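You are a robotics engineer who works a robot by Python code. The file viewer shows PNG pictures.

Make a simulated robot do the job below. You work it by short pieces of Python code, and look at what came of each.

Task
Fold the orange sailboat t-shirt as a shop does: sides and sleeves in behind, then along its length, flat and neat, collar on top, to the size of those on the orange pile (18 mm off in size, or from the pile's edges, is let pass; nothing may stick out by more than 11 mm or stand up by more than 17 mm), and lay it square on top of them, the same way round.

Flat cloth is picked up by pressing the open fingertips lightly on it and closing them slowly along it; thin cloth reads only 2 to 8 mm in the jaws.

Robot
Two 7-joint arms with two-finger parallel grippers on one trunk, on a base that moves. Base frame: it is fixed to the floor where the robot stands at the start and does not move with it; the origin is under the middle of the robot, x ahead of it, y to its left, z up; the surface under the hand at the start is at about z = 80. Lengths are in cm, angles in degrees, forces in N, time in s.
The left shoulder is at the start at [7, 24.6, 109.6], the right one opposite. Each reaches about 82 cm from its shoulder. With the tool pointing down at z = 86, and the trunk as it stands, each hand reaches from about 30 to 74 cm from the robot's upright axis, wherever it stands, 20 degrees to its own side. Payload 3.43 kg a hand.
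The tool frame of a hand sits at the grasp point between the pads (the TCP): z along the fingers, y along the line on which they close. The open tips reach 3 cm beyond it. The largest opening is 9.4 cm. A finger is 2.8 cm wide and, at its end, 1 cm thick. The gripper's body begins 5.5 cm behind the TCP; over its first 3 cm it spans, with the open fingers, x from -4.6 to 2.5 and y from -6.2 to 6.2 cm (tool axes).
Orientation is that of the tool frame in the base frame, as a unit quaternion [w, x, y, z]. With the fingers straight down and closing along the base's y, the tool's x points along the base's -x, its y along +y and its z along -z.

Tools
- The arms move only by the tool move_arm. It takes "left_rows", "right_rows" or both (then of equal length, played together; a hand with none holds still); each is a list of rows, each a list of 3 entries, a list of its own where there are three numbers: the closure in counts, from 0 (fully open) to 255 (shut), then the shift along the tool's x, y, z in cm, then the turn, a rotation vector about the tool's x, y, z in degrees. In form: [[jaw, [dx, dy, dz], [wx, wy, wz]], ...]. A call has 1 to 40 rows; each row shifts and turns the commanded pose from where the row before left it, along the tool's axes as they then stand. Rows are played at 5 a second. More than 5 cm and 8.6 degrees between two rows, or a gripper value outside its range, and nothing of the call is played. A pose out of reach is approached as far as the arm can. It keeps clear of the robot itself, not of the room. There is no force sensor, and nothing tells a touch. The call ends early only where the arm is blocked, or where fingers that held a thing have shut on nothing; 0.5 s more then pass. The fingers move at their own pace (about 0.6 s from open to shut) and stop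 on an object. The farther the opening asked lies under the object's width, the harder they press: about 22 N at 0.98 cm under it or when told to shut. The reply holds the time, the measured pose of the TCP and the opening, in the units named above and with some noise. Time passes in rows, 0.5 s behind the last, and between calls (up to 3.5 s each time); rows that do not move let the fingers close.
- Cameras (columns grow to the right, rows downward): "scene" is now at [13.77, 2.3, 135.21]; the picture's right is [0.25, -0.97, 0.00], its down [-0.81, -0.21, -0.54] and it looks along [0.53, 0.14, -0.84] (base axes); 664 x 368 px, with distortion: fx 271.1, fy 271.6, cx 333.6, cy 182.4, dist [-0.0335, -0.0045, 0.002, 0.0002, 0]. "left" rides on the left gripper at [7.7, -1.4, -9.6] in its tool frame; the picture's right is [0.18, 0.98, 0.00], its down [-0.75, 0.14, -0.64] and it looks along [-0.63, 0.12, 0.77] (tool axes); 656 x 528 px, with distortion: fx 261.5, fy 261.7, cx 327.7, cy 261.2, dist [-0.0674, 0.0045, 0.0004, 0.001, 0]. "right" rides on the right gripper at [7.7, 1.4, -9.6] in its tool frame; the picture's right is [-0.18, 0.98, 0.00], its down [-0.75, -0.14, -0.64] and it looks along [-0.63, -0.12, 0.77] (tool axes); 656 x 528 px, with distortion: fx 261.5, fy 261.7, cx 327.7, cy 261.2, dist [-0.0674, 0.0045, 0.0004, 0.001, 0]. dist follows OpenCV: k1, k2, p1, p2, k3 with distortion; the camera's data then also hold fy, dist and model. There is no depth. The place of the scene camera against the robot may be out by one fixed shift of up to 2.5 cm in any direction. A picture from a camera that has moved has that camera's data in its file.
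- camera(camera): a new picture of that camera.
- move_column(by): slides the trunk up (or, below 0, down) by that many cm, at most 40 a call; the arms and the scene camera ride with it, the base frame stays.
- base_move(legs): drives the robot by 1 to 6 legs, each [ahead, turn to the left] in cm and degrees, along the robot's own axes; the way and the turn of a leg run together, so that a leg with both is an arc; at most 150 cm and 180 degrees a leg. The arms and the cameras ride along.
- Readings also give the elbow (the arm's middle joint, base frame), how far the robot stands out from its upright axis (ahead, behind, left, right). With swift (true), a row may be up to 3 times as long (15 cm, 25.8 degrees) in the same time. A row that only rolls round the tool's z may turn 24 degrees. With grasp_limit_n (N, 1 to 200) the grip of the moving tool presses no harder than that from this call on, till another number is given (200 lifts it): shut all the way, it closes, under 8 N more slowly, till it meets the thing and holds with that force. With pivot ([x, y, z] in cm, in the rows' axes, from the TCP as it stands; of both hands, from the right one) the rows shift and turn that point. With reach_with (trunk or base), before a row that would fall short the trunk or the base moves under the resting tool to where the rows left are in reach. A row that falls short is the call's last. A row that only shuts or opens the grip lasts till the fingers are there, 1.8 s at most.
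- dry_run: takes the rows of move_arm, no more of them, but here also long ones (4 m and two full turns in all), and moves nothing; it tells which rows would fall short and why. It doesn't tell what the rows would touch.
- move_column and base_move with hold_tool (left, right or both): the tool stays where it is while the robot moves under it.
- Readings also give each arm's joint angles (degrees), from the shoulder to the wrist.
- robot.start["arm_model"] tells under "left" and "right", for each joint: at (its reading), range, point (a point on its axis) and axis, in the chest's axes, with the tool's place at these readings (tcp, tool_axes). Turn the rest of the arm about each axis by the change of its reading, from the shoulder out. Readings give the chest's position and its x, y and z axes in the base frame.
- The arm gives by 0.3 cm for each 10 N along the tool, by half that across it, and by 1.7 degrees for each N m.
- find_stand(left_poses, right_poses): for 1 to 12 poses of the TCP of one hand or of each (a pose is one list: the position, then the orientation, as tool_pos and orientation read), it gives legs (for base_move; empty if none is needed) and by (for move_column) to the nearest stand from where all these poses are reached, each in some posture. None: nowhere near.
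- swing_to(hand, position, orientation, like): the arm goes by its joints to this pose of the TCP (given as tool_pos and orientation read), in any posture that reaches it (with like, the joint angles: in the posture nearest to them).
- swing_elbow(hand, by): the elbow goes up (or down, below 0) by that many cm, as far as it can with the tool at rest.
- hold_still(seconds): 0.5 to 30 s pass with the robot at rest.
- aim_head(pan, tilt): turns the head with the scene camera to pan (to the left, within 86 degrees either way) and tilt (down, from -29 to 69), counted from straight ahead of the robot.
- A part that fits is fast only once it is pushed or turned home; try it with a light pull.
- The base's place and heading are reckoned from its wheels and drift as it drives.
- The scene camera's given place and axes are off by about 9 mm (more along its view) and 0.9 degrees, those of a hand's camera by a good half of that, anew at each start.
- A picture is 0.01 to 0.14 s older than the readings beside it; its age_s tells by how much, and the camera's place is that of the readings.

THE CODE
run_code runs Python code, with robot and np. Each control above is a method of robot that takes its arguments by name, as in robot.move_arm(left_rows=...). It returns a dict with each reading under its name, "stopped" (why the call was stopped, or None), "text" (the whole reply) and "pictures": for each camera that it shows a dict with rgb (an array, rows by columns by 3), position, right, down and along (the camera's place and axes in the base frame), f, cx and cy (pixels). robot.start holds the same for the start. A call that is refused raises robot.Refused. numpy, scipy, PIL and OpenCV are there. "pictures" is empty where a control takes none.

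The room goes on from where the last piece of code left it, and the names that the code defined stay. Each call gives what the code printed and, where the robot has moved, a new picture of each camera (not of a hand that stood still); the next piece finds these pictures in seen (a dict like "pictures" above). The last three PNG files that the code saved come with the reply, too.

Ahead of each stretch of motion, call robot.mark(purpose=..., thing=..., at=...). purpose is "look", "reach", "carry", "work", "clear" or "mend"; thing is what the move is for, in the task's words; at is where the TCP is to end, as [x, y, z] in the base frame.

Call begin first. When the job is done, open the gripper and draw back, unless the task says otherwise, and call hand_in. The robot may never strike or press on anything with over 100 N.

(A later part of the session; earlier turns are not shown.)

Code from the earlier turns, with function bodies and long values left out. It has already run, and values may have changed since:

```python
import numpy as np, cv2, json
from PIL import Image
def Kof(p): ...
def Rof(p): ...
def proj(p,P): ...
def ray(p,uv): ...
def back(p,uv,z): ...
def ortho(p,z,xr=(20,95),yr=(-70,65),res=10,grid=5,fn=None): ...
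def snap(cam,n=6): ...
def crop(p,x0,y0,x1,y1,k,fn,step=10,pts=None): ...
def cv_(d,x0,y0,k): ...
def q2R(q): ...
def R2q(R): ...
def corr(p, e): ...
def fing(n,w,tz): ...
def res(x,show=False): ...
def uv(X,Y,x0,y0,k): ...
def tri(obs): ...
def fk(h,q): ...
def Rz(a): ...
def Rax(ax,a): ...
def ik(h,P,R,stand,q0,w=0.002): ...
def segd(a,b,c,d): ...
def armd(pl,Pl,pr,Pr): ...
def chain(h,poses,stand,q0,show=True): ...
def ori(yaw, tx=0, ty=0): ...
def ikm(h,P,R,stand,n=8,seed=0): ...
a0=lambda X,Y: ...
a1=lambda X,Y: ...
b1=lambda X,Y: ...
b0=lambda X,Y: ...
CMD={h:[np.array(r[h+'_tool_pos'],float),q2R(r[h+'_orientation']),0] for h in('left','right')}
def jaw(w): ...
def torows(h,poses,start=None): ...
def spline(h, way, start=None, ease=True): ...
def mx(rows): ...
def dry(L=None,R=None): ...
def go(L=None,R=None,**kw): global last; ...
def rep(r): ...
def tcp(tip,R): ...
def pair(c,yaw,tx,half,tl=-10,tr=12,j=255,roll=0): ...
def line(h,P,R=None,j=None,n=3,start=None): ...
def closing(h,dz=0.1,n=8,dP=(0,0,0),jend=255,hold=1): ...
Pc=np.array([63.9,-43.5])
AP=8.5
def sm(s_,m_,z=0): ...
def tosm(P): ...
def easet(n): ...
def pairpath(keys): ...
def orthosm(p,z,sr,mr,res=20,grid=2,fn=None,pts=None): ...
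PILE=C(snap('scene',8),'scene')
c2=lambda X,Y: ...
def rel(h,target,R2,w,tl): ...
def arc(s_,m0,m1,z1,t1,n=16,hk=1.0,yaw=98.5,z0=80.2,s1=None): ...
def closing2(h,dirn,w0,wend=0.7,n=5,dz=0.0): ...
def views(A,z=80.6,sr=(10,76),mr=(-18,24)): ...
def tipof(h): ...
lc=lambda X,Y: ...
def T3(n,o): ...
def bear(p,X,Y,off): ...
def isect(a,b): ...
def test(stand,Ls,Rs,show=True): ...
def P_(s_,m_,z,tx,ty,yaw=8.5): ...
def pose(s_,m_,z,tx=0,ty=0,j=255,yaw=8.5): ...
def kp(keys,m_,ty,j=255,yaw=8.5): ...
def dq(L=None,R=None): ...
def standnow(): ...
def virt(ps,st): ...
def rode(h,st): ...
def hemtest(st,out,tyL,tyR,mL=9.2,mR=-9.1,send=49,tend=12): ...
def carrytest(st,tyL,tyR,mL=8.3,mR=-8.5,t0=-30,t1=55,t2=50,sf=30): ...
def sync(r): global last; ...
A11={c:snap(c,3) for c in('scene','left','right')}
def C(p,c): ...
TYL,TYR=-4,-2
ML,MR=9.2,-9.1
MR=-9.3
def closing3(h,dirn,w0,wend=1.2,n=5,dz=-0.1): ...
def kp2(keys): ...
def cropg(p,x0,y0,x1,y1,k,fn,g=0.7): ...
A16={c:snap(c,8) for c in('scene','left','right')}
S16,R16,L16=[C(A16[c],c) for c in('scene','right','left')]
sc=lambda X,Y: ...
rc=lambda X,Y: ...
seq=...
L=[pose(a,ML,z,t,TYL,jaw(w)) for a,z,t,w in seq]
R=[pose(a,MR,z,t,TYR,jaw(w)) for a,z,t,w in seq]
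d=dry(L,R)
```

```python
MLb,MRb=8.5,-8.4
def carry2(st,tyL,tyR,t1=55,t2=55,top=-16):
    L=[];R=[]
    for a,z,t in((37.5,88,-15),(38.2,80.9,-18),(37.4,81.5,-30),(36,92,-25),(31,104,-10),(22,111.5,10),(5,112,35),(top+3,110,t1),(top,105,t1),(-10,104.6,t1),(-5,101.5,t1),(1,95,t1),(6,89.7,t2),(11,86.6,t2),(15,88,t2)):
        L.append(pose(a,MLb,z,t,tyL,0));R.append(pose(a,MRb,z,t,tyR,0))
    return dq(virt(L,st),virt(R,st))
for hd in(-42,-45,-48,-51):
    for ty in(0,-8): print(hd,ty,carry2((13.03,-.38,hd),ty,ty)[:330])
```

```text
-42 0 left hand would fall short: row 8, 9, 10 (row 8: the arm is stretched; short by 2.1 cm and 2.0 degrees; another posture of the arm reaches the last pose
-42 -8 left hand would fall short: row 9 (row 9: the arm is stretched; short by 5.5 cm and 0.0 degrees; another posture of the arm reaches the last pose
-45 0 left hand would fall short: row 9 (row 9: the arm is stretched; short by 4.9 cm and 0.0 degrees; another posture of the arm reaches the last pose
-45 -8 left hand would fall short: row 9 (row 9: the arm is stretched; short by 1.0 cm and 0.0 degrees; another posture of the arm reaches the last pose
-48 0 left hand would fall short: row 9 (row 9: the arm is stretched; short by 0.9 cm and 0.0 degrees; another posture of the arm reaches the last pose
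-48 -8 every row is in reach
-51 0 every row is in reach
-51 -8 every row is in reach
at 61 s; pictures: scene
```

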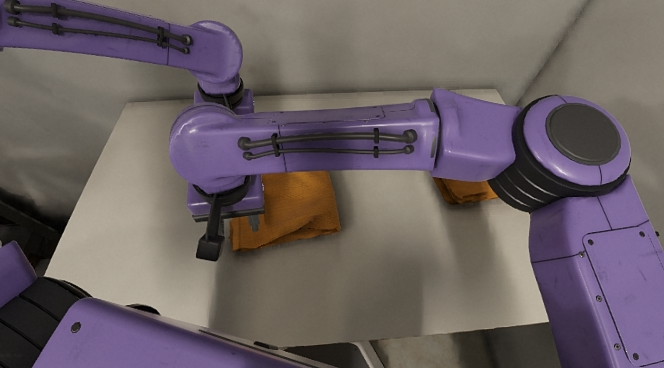

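```python
robot.mark(purpose="reach",thing="fold of the folded t-shirt",at=pose(38.2,MLb,80.9,-18)[0].tolist())
r=robot.base_move(legs=[[0,-33]]); sync(r); rep(r); print(standnow())
A18={c:snap(c,5) for c in('scene','left','right')}
orthosm(C(A18['scene'],'scene'),81.5,(-20,68),(-18,18),20,2,'a.png');orthosm(C(A18['left'],'left'),81.5,(0,68),(-18,18),22,2,'b.png');orthosm(C(A18['right'],'right'),81.5,(0,68),(-18,18),22,2,'c.png');
```

```text
t 63.2 stopped None chest [13.06, -0.31, 109.52]
left [ 63.07 -18.28  93.76] off [0. 0. 0.] [0. 0. 0.] w 4.51 q [153.0, 38.0, 19.2, 117.1, -39.8, -74.4, 89.4] elbow [58.4, 8.9, 129.1]
right [ 46.42 -10.51  93.73] off [0. 0. 0.] [0. 0. 0.] w 4.54 q [102.2, -12.5, 87.3, 92.1, -51.6, -90.5, 103.1] elbow [21.4, -36.8, 115.2]
(13.06, -0.31, np.float64(-52.64309995670989), 109.52)
at 63 s; pictures: scene, right, left, a.png, b.png, c.png
```

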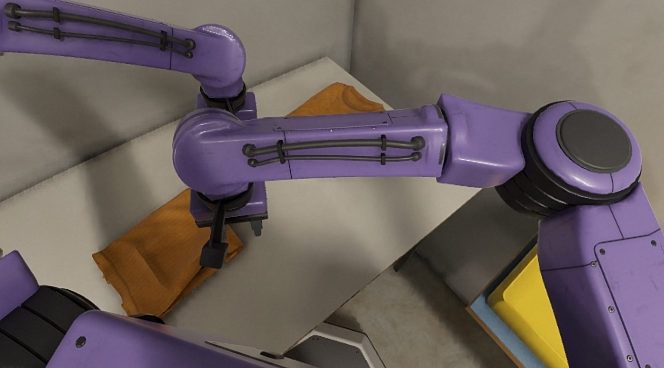

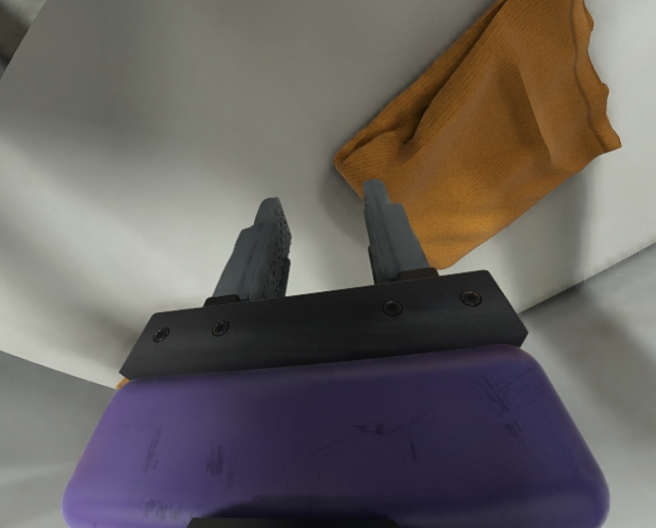

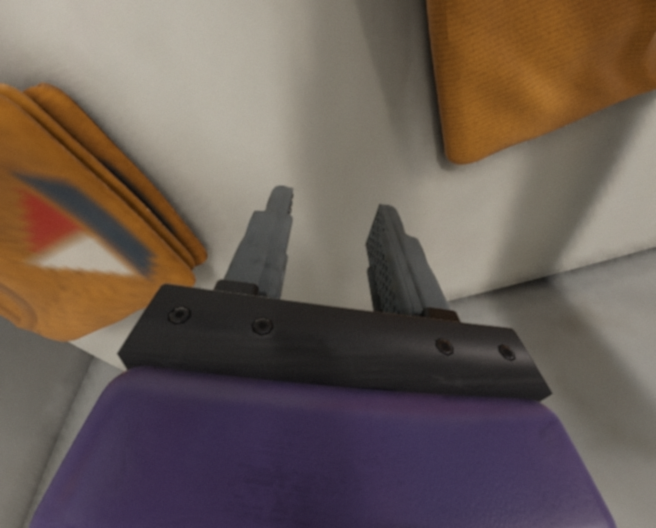

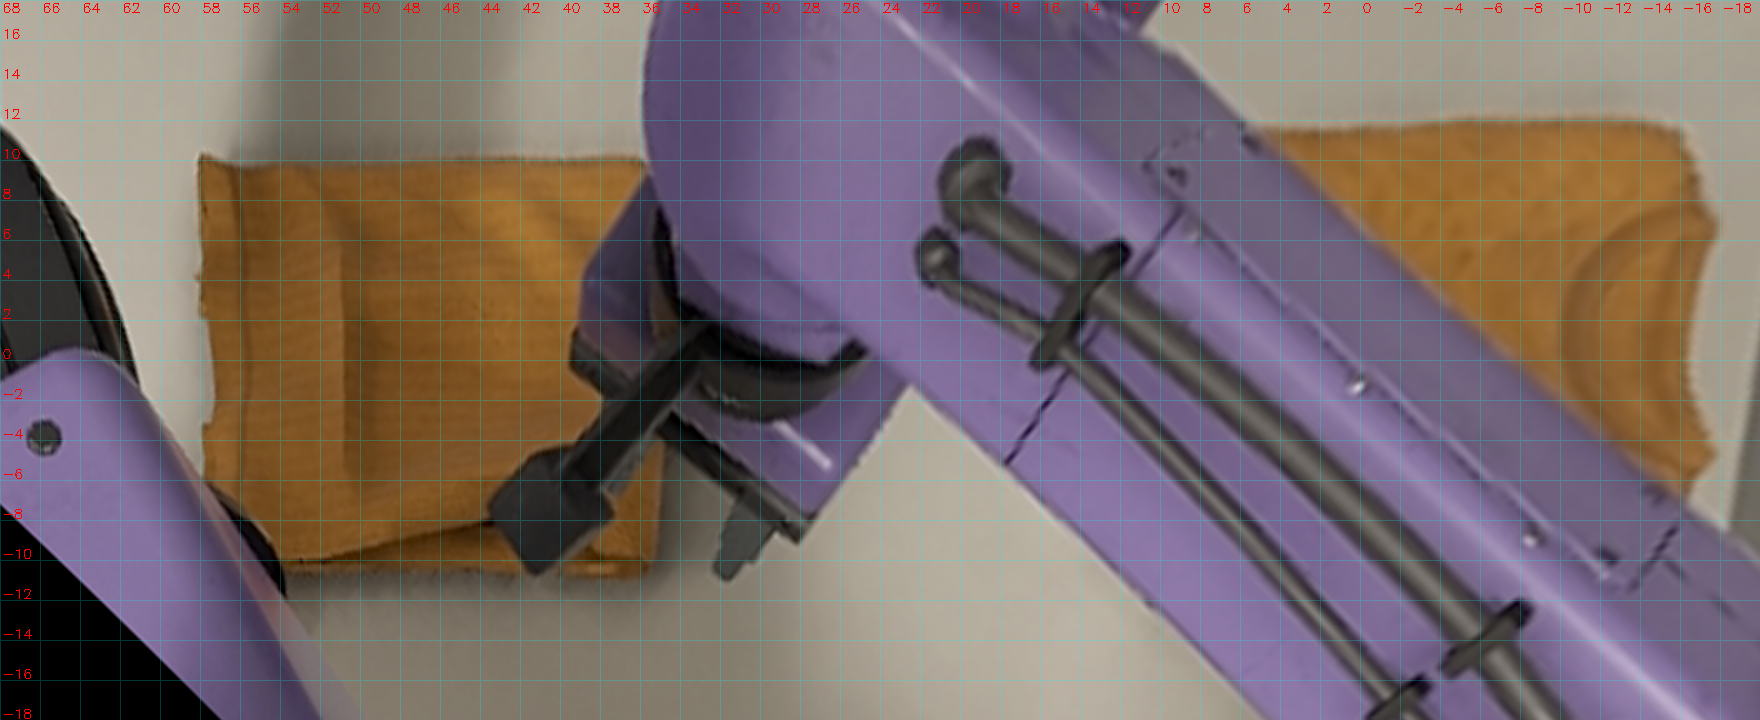

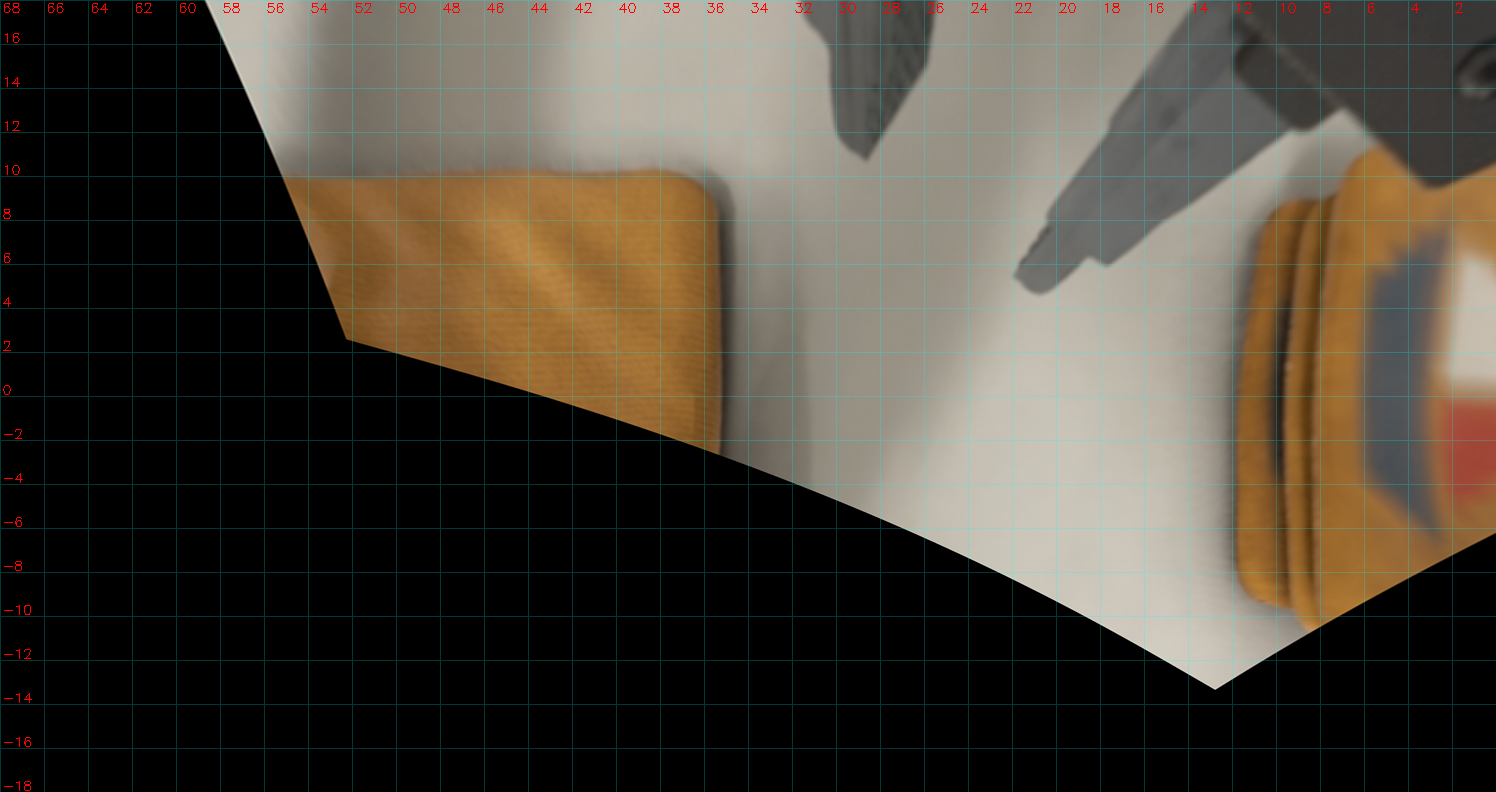

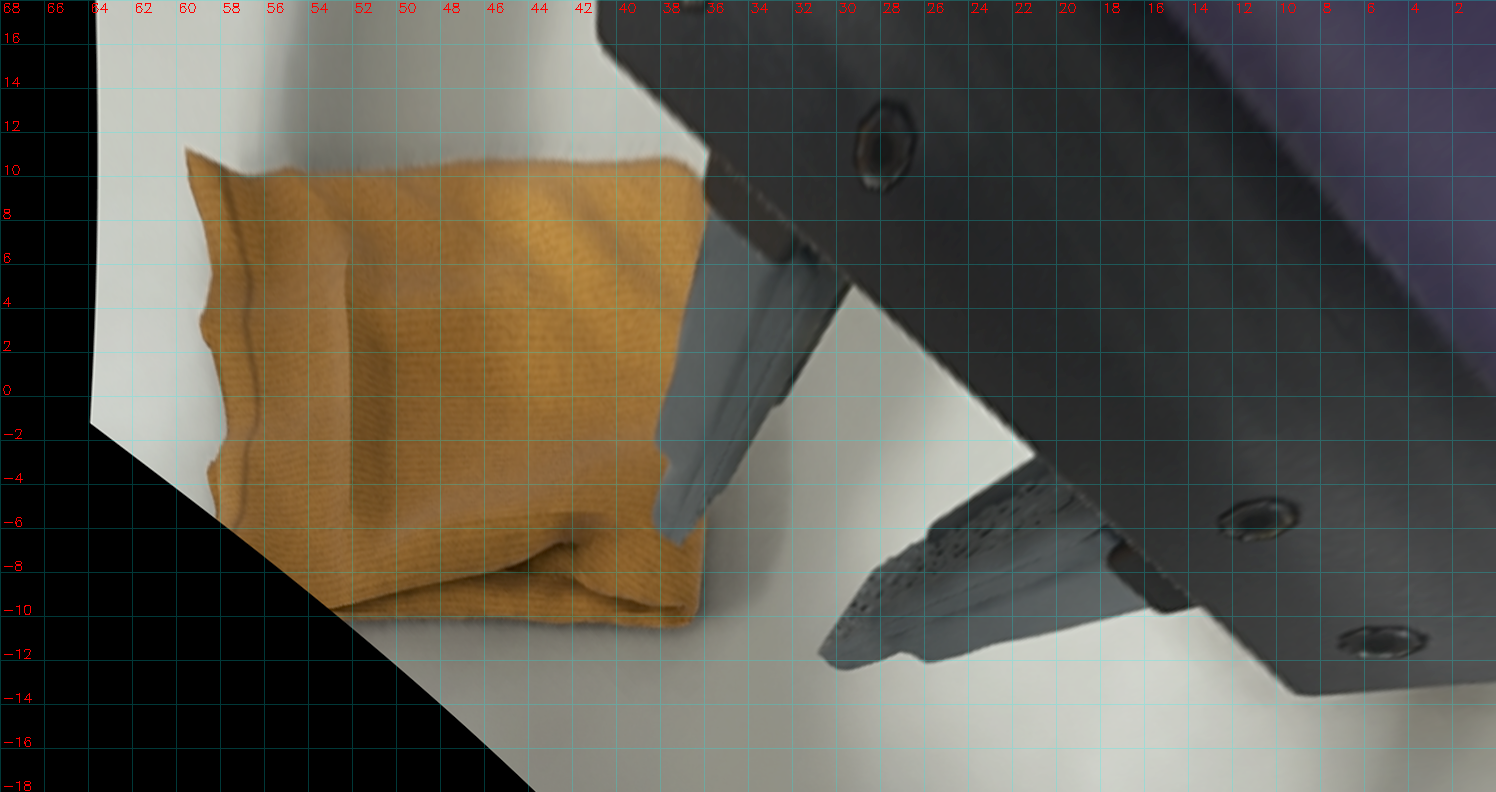

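```python
o=[orthosm(p,85.05,(-16,16),(-13,13),28,2) for p in(PILE,C(A11['right'],'right'),C(A18['left'],'left'),C(A18['scene'],'scene'))]
Image.fromarray(np.vstack([np.hstack(o[:2]),np.hstack(o[2:])])).save('d.png')
```

```text
at 63 s; pictures: d.png
```

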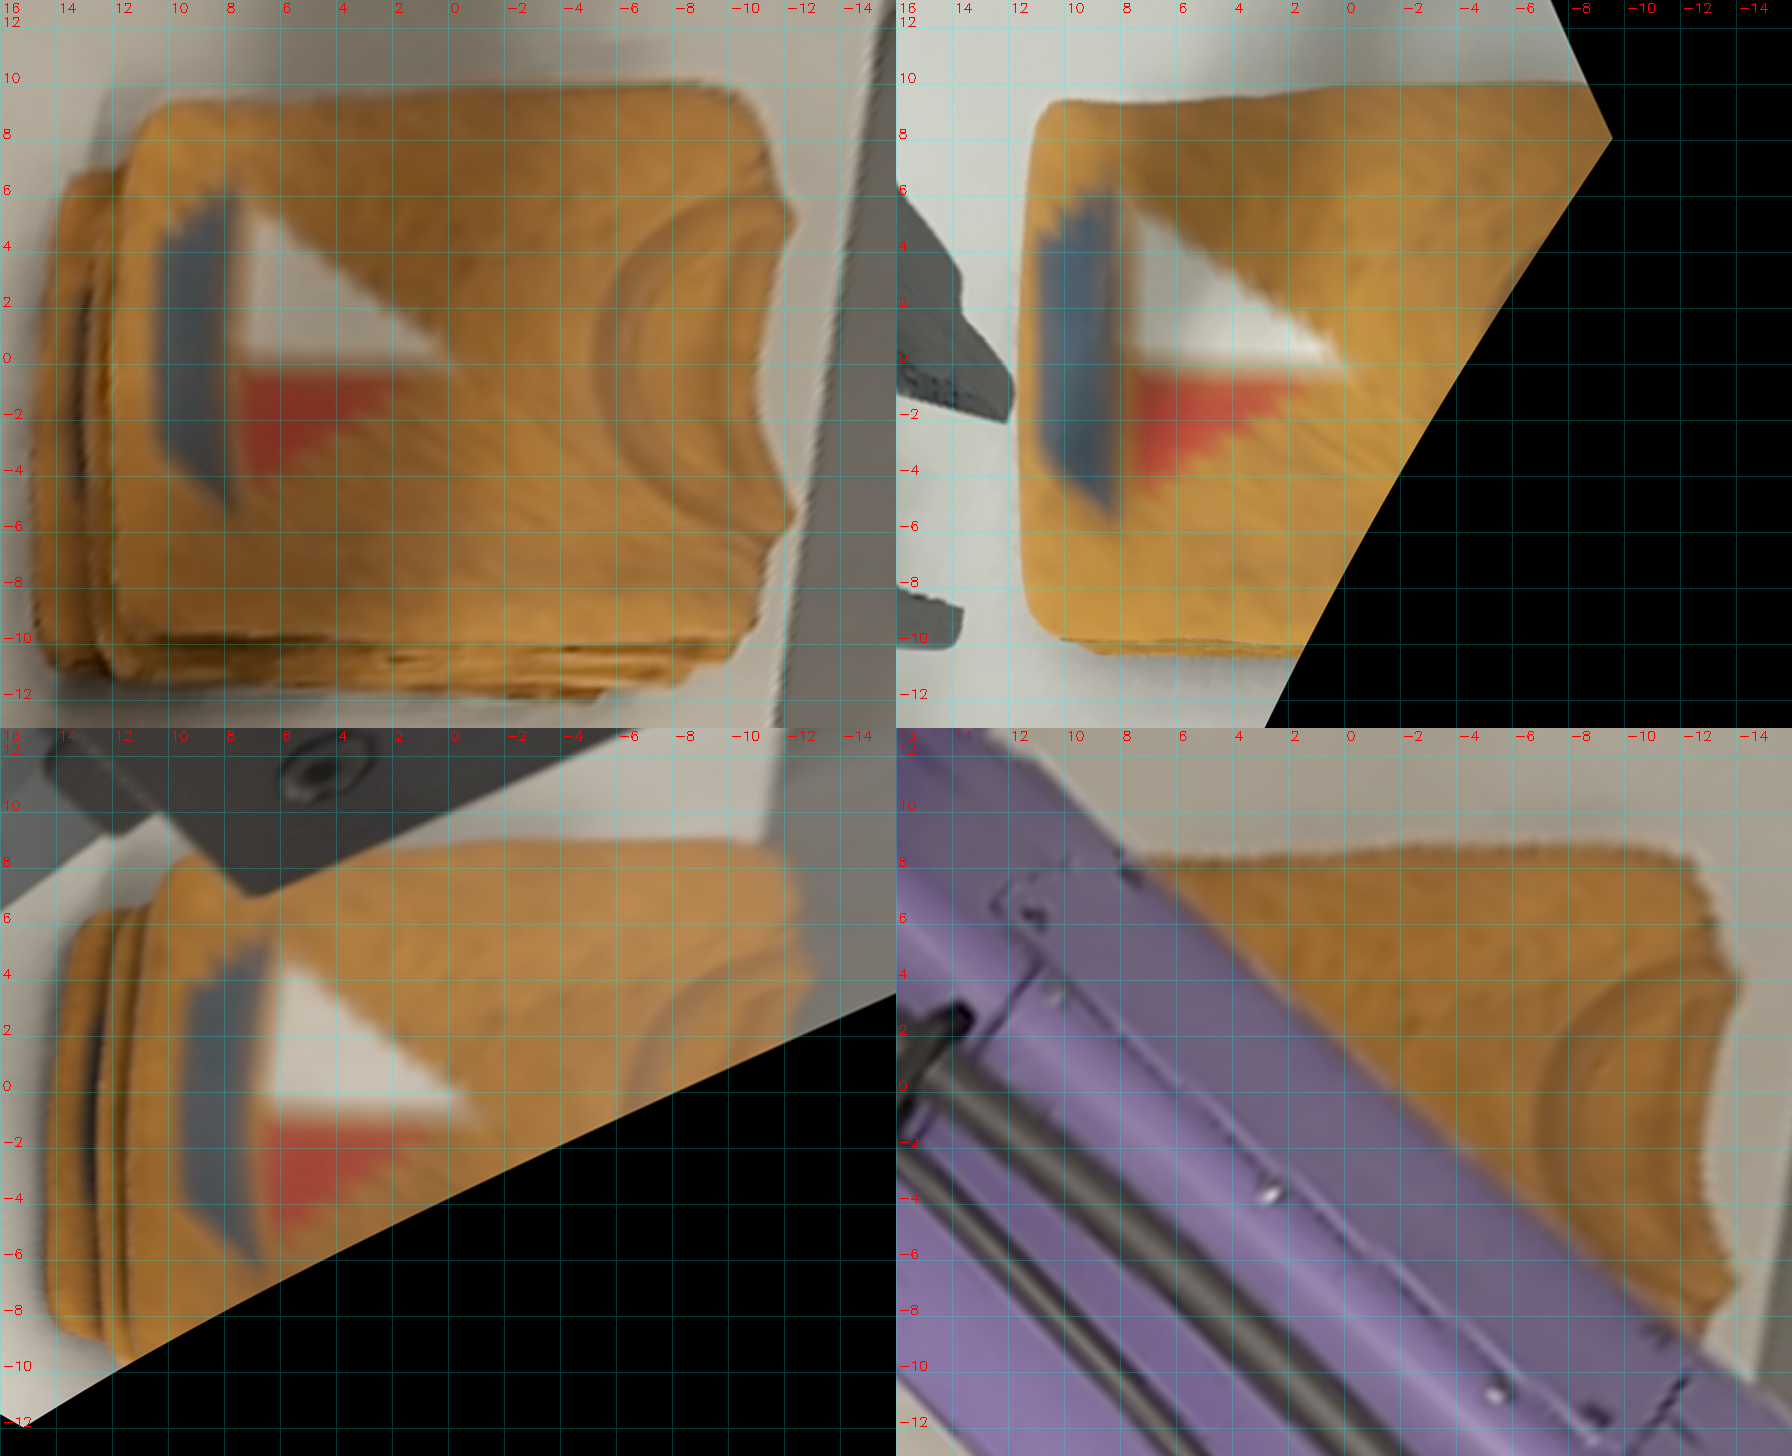

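```python
Pc0,AP0=Pc.copy(),AP
c0=np.array([13.05,-.35]); Pc=c0+Rz(-1.0)[:2,:2]@(Pc0-c0); AP=7.5
nv=sm(0,1)-sm(0,0); sv=sm(1,0)-sm(0,0)
def pose(s_,m_,z,tx=0,ty=0,j=255,yaw=None):
    R=ori(AP if yaw is None else yaw,tx,ty); return (tcp(sm(s_,m_,z),R),R,j)
L=spline('left',[(4,*pose(33,7.5,88.5,-13,0,jaw(4),-8)),(9,*pose(37.8,MLb,85,-18,0,jaw(3.8)))])
R=spline('right',[(4,*pose(36,-10,88.5,-13,0,jaw(4),-8)),(9,*pose(37.8,MRb,85,-18,0,jaw(3.8)))])
d=dry(L,R)
if 'every row' in d['text']:
    go(L,R)
    A19={c:snap(c,5) for c in('scene','left','right')}
    o=[orthosm(C(A19[c],c),81.2,(28,62),(-14,14),26,2) for c in('left','right')]
    Image.fromarray(np.hstack(o)).save('a.png')
    cropg(A19['left'],180,0,560,280,4,'b.png');cropg(A19['right'],180,80,620,330,4,'c.png')
```

```text
{'left_rows': (np.float64(2.44), np.float64(5.83)), 'right_rows': (np.float64(1.11), np.float64(5.59))}
every row is in reach
t 65.5 stopped None chest [13.03, -0.36, 109.55]
left [66.71 -6.77 87.88] off [-0.04 -0.06  0.03] [-0.  -0.2 -0.1] w 3.92 q [155.3, 40.2, -1.7, 117.6, -36.0, -74.2, 105.5] elbow [58.9, 10.9, 128.4]
right [49.97 -8.99 87.84] off [-0.03 -0.07 -0.01] [-0.   0.3  0.1] w 3.95 q [84.2, -19.3, 88.6, 73.6, -51.1, -95.3, 60.0] elbow [23.4, -34.2, 106.8]
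at 66 s; pictures: scene, right, left, a.png, b.png, c.png
```

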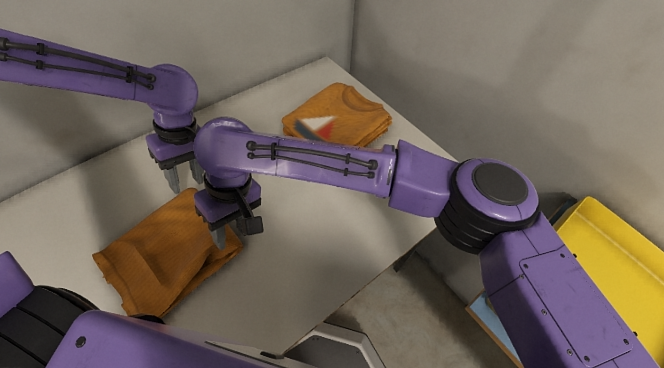

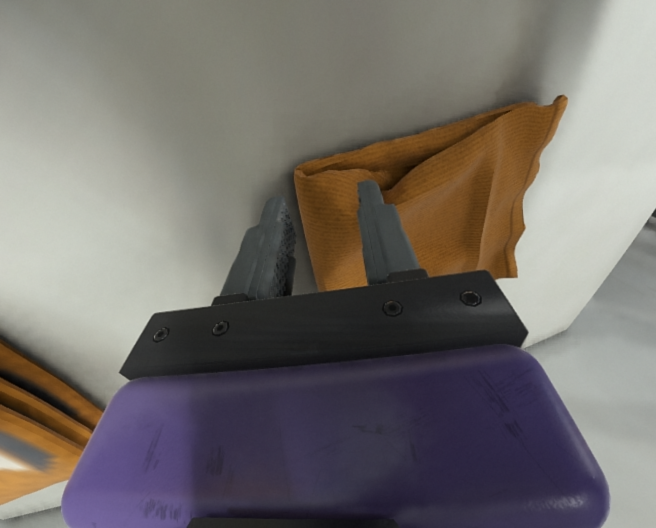

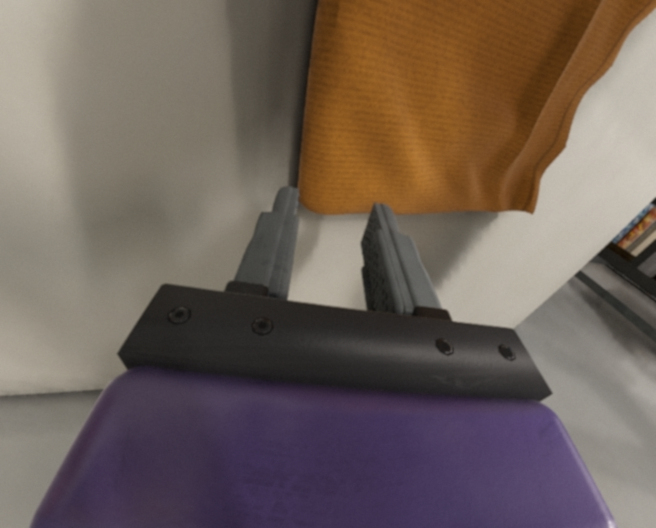

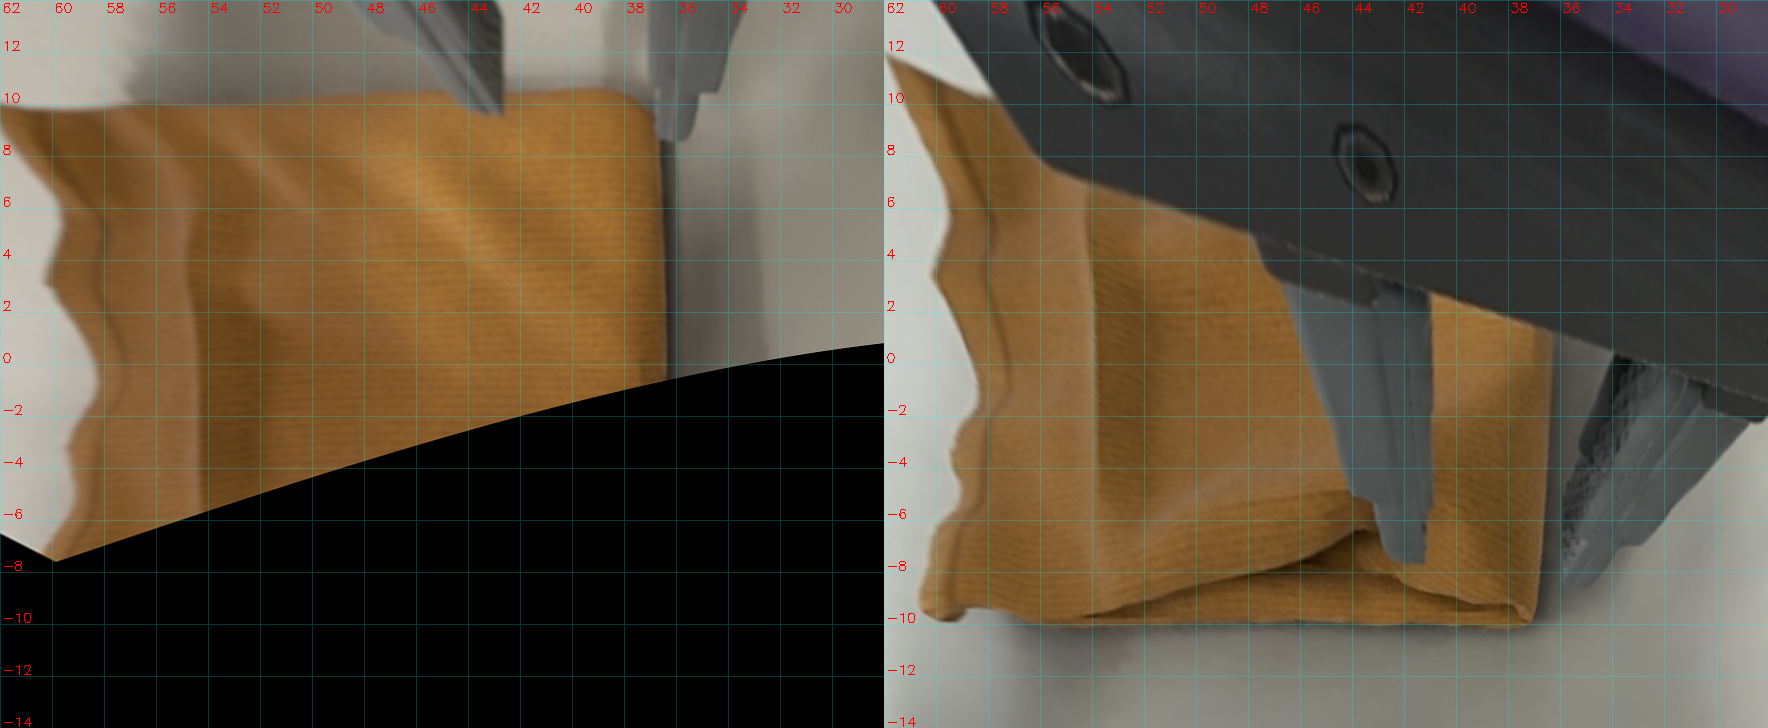

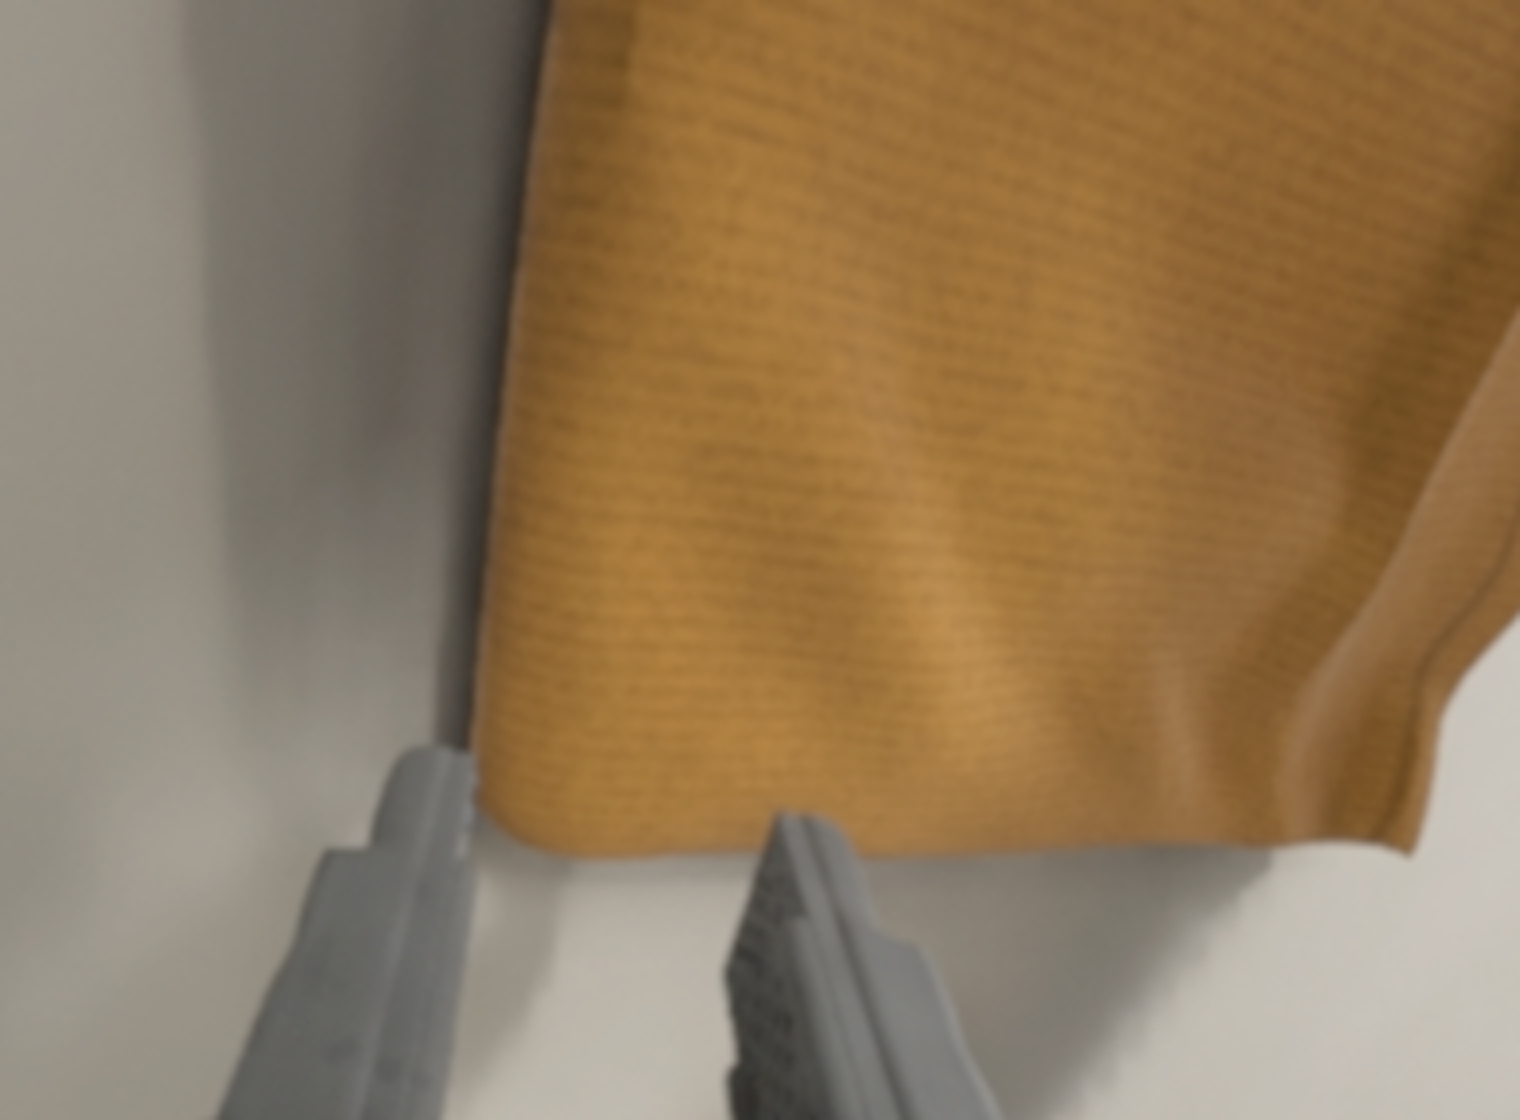

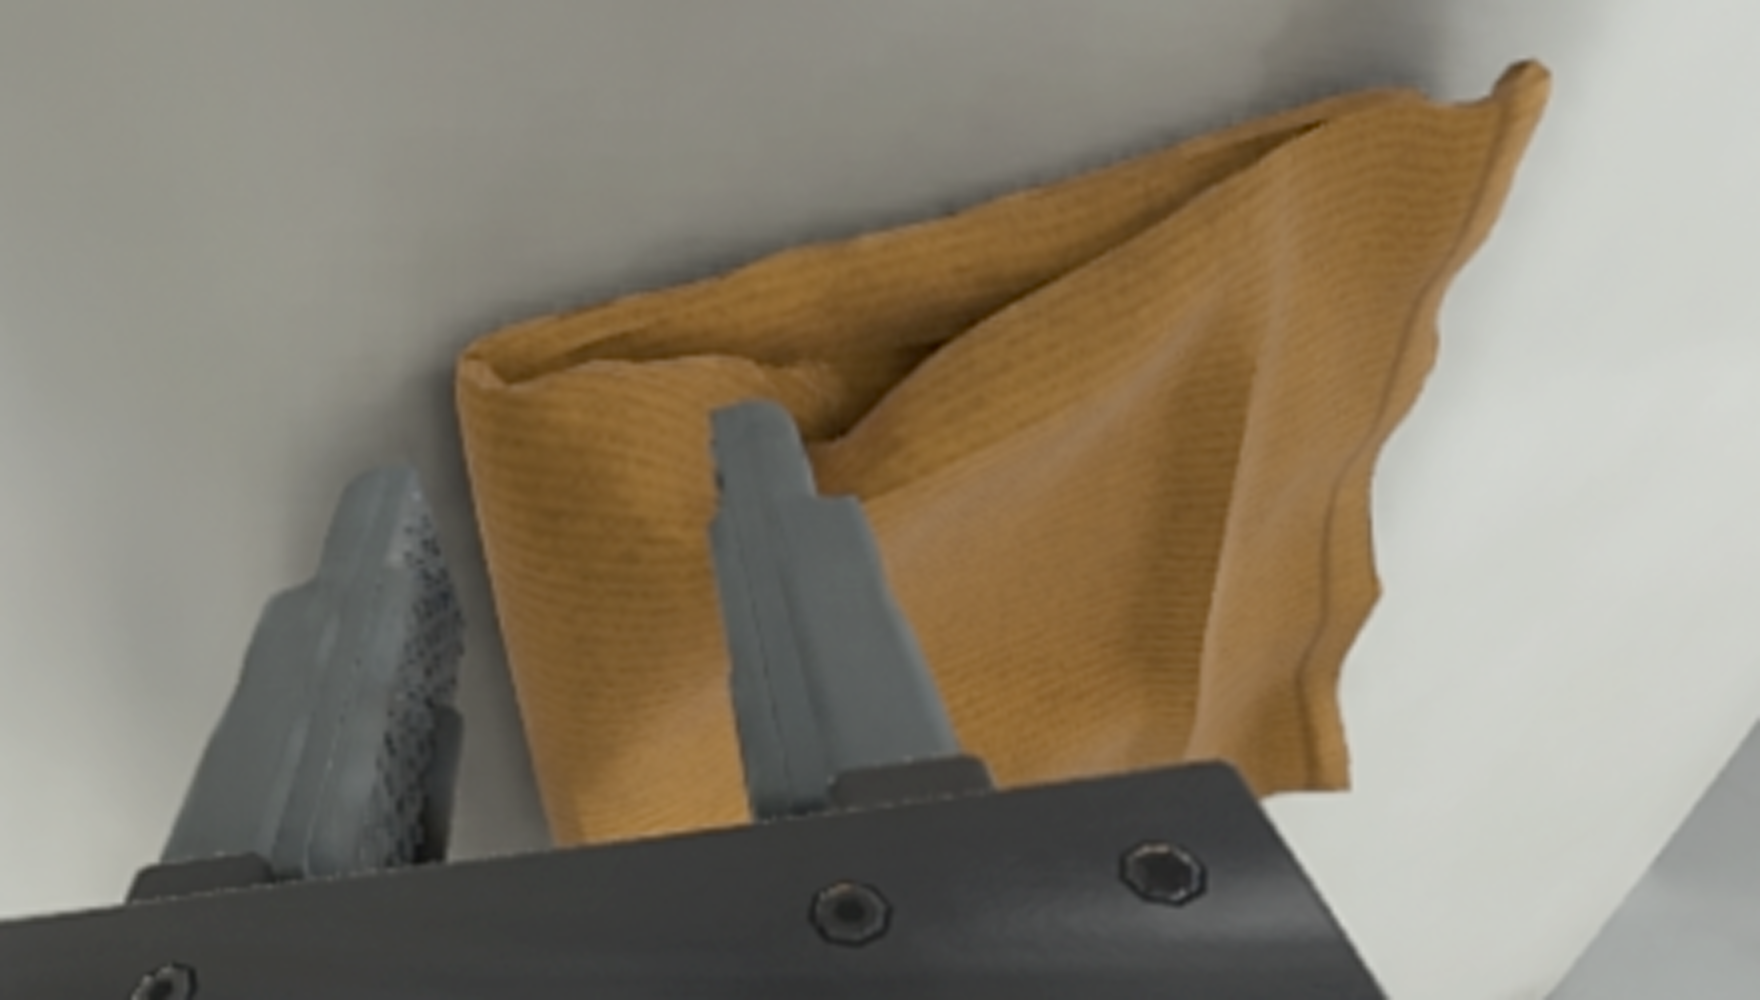

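```python
R19,L19,R18,L18,S19=C(A19['right'],'right'),C(A19['left'],'left'),C(A18['right'],'right'),C(A18['left'],'left'),C(A19['scene'],'scene')
r19=lambda X,Y:(R19,uv(X,Y,180,80,4)); l19=lambda X,Y:(L19,uv(X,Y,180,0,4))
T3('far hem corner',[r19(1349,790),l19(1412,855),(R18,(621,146.5))])
T3('flap2 point',[r19(1380,592),(R18,(608.5,91)),(L19,(563,132))])
def sweep(ps,zs,sr,mr,res=10,win=13):
    G=[[cv2.cvtColor(orthosm(p,z,sr,mr,res,0),cv2.COLOR_RGB2GRAY).astype(np.float32) for p in ps] for z in zs]
    def nrm(g):
        g=cv2.GaussianBlur(g,(0,0),.7); h=g-cv2.GaussianBlur(g,(0,0),5); return h
    sc_=[]
    for g in G:
        h=[nrm(x) for x in g]; t=0;n=0
        for i in range(len(h)):
            for j in range(i):
                b=lambda x:cv2.GaussianBlur(x,(0,0),win/2)
                t=t+b(h[i]*h[j])/np.sqrt(b(h[i]**2)*b(h[j]**2)+1e-2); n+=1
        sc_.append(t/n)
    sc_=np.array(sc_); return np.array(zs)[sc_.argmax(0)],sc_.max(0)
o=[orthosm(p,z,(48,64),(-12,13),22,2) for z in(81.5,82.3,83.0) for p in(R18,R19,L19)]
Image.fromarray(np.vstack([np.hstack(o[i:i+3]) for i in(0,3,6)])).save('a.png')
```

```text
far hem corner [59.18  9.1 ] z 82.92 err 0.3
flap2 point [58.82  2.36] z 81.86 err 6.9
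at 66 s; pictures: a.png
```

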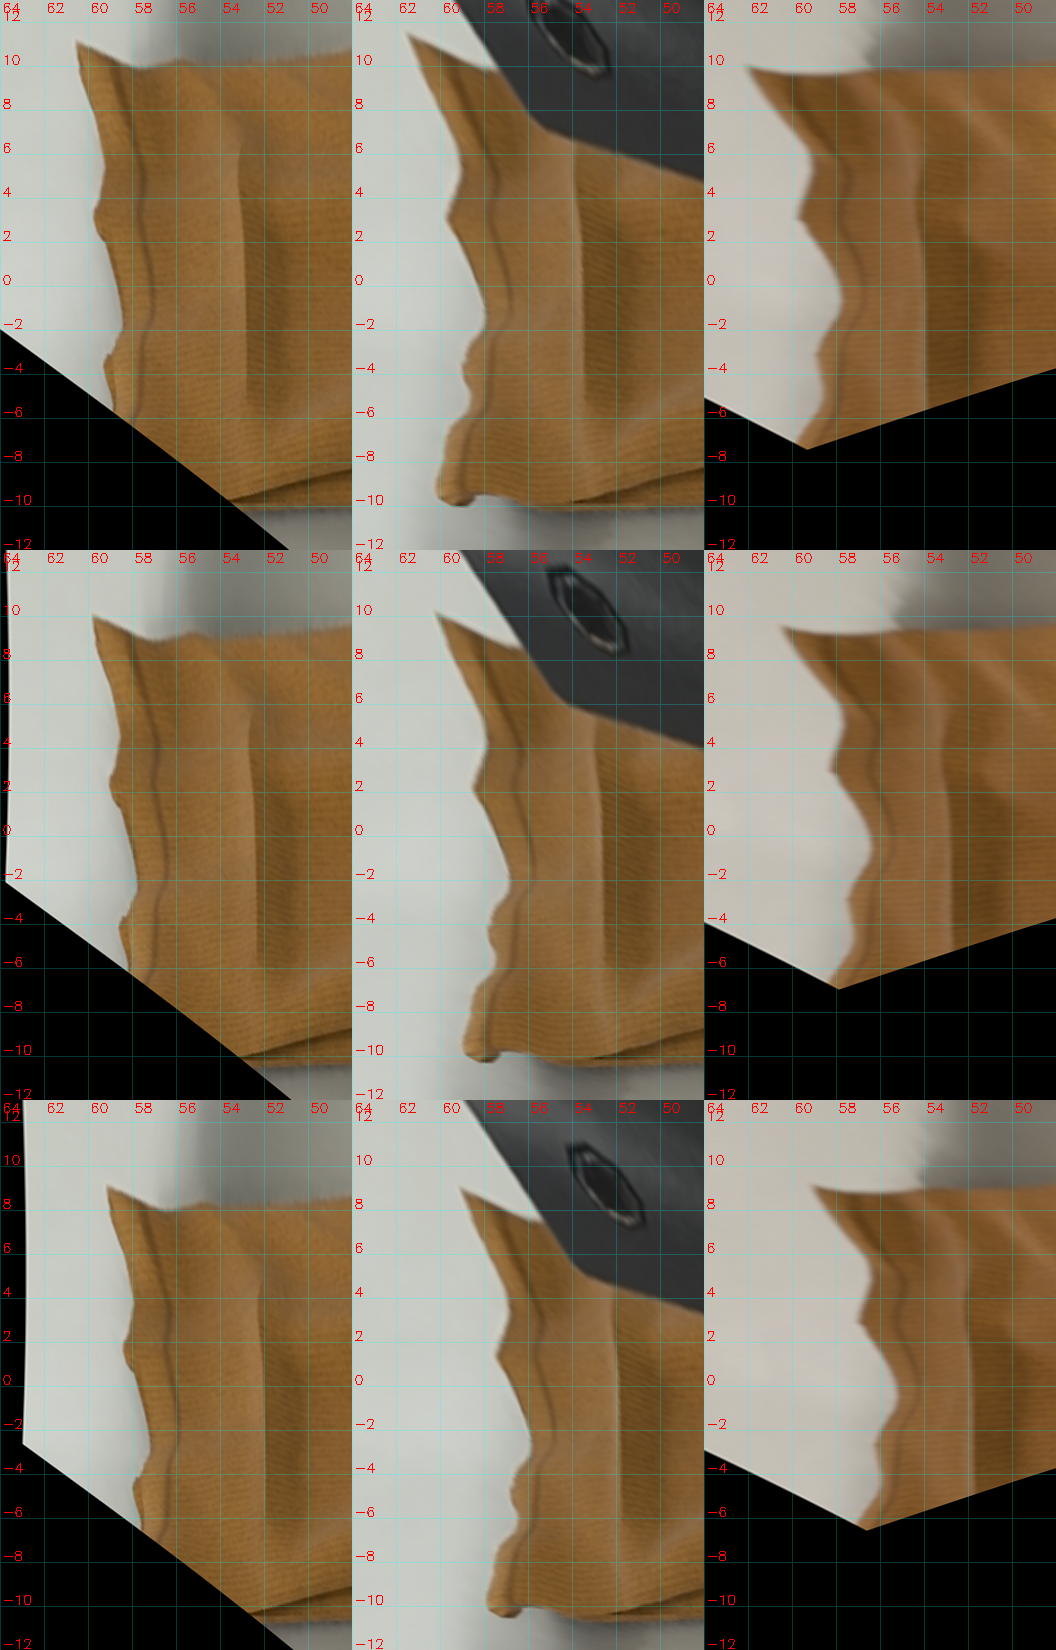

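```python
MLb,MRb=8.6,-8.3
def bite(so,zo,w,th,m_,j=None):
    t=np.radians(th); return pose(so+w/2*np.cos(t),m_,zo+w/2*np.sin(t),-th,0,jaw(w) if j is None else j)
jl=CMD['left'][2]
L=spline('left',[(3,*bite(36.1,82.0,3.9,17,MLb,jl)),(6,*bite(36.35,80.33,3.9,17,MLb,jl))]);R=spline('right',[(3,*bite(36.2,82.0,3.9,17,MRb,jl)),(6,*bite(36.45,80.3,3.9,16.5,MRb,jl))])
robot.mark(purpose="reach",thing="fold of the folded t-shirt",at=L[-1][0].tolist())
go(L,R)
A20={c:snap(c,5) for c in('scene','left','right')}
cropg(A20['left'],180,0,620,280,4,'a.png');cropg(A20['right'],180,80,656,330,4,'b.png')
```

```text
t 67.4 stopped None chest [13.02, -0.38, 109.51]
left [66.76 -6.26 83.8 ] off [-0.03 -0.02  0.03] [ 0.3 -0.  -0.1] w 3.92 q [149.1, 42.1, -1.5, 117.1, -42.7, -67.9, 105.9] elbow [60.5, 10.1, 126.4]
right [50.   -8.32 83.77] off [-0.02 -0.    0.04] [-0.1  0.   0.2] w 3.95 q [80.6, -20.9, 84.8, 71.9, -56.5, -91.7, 58.4] elbow [23.6, -33.3, 105.0]
at 78 s; pictures: scene, right, left, a.png, b.png
```

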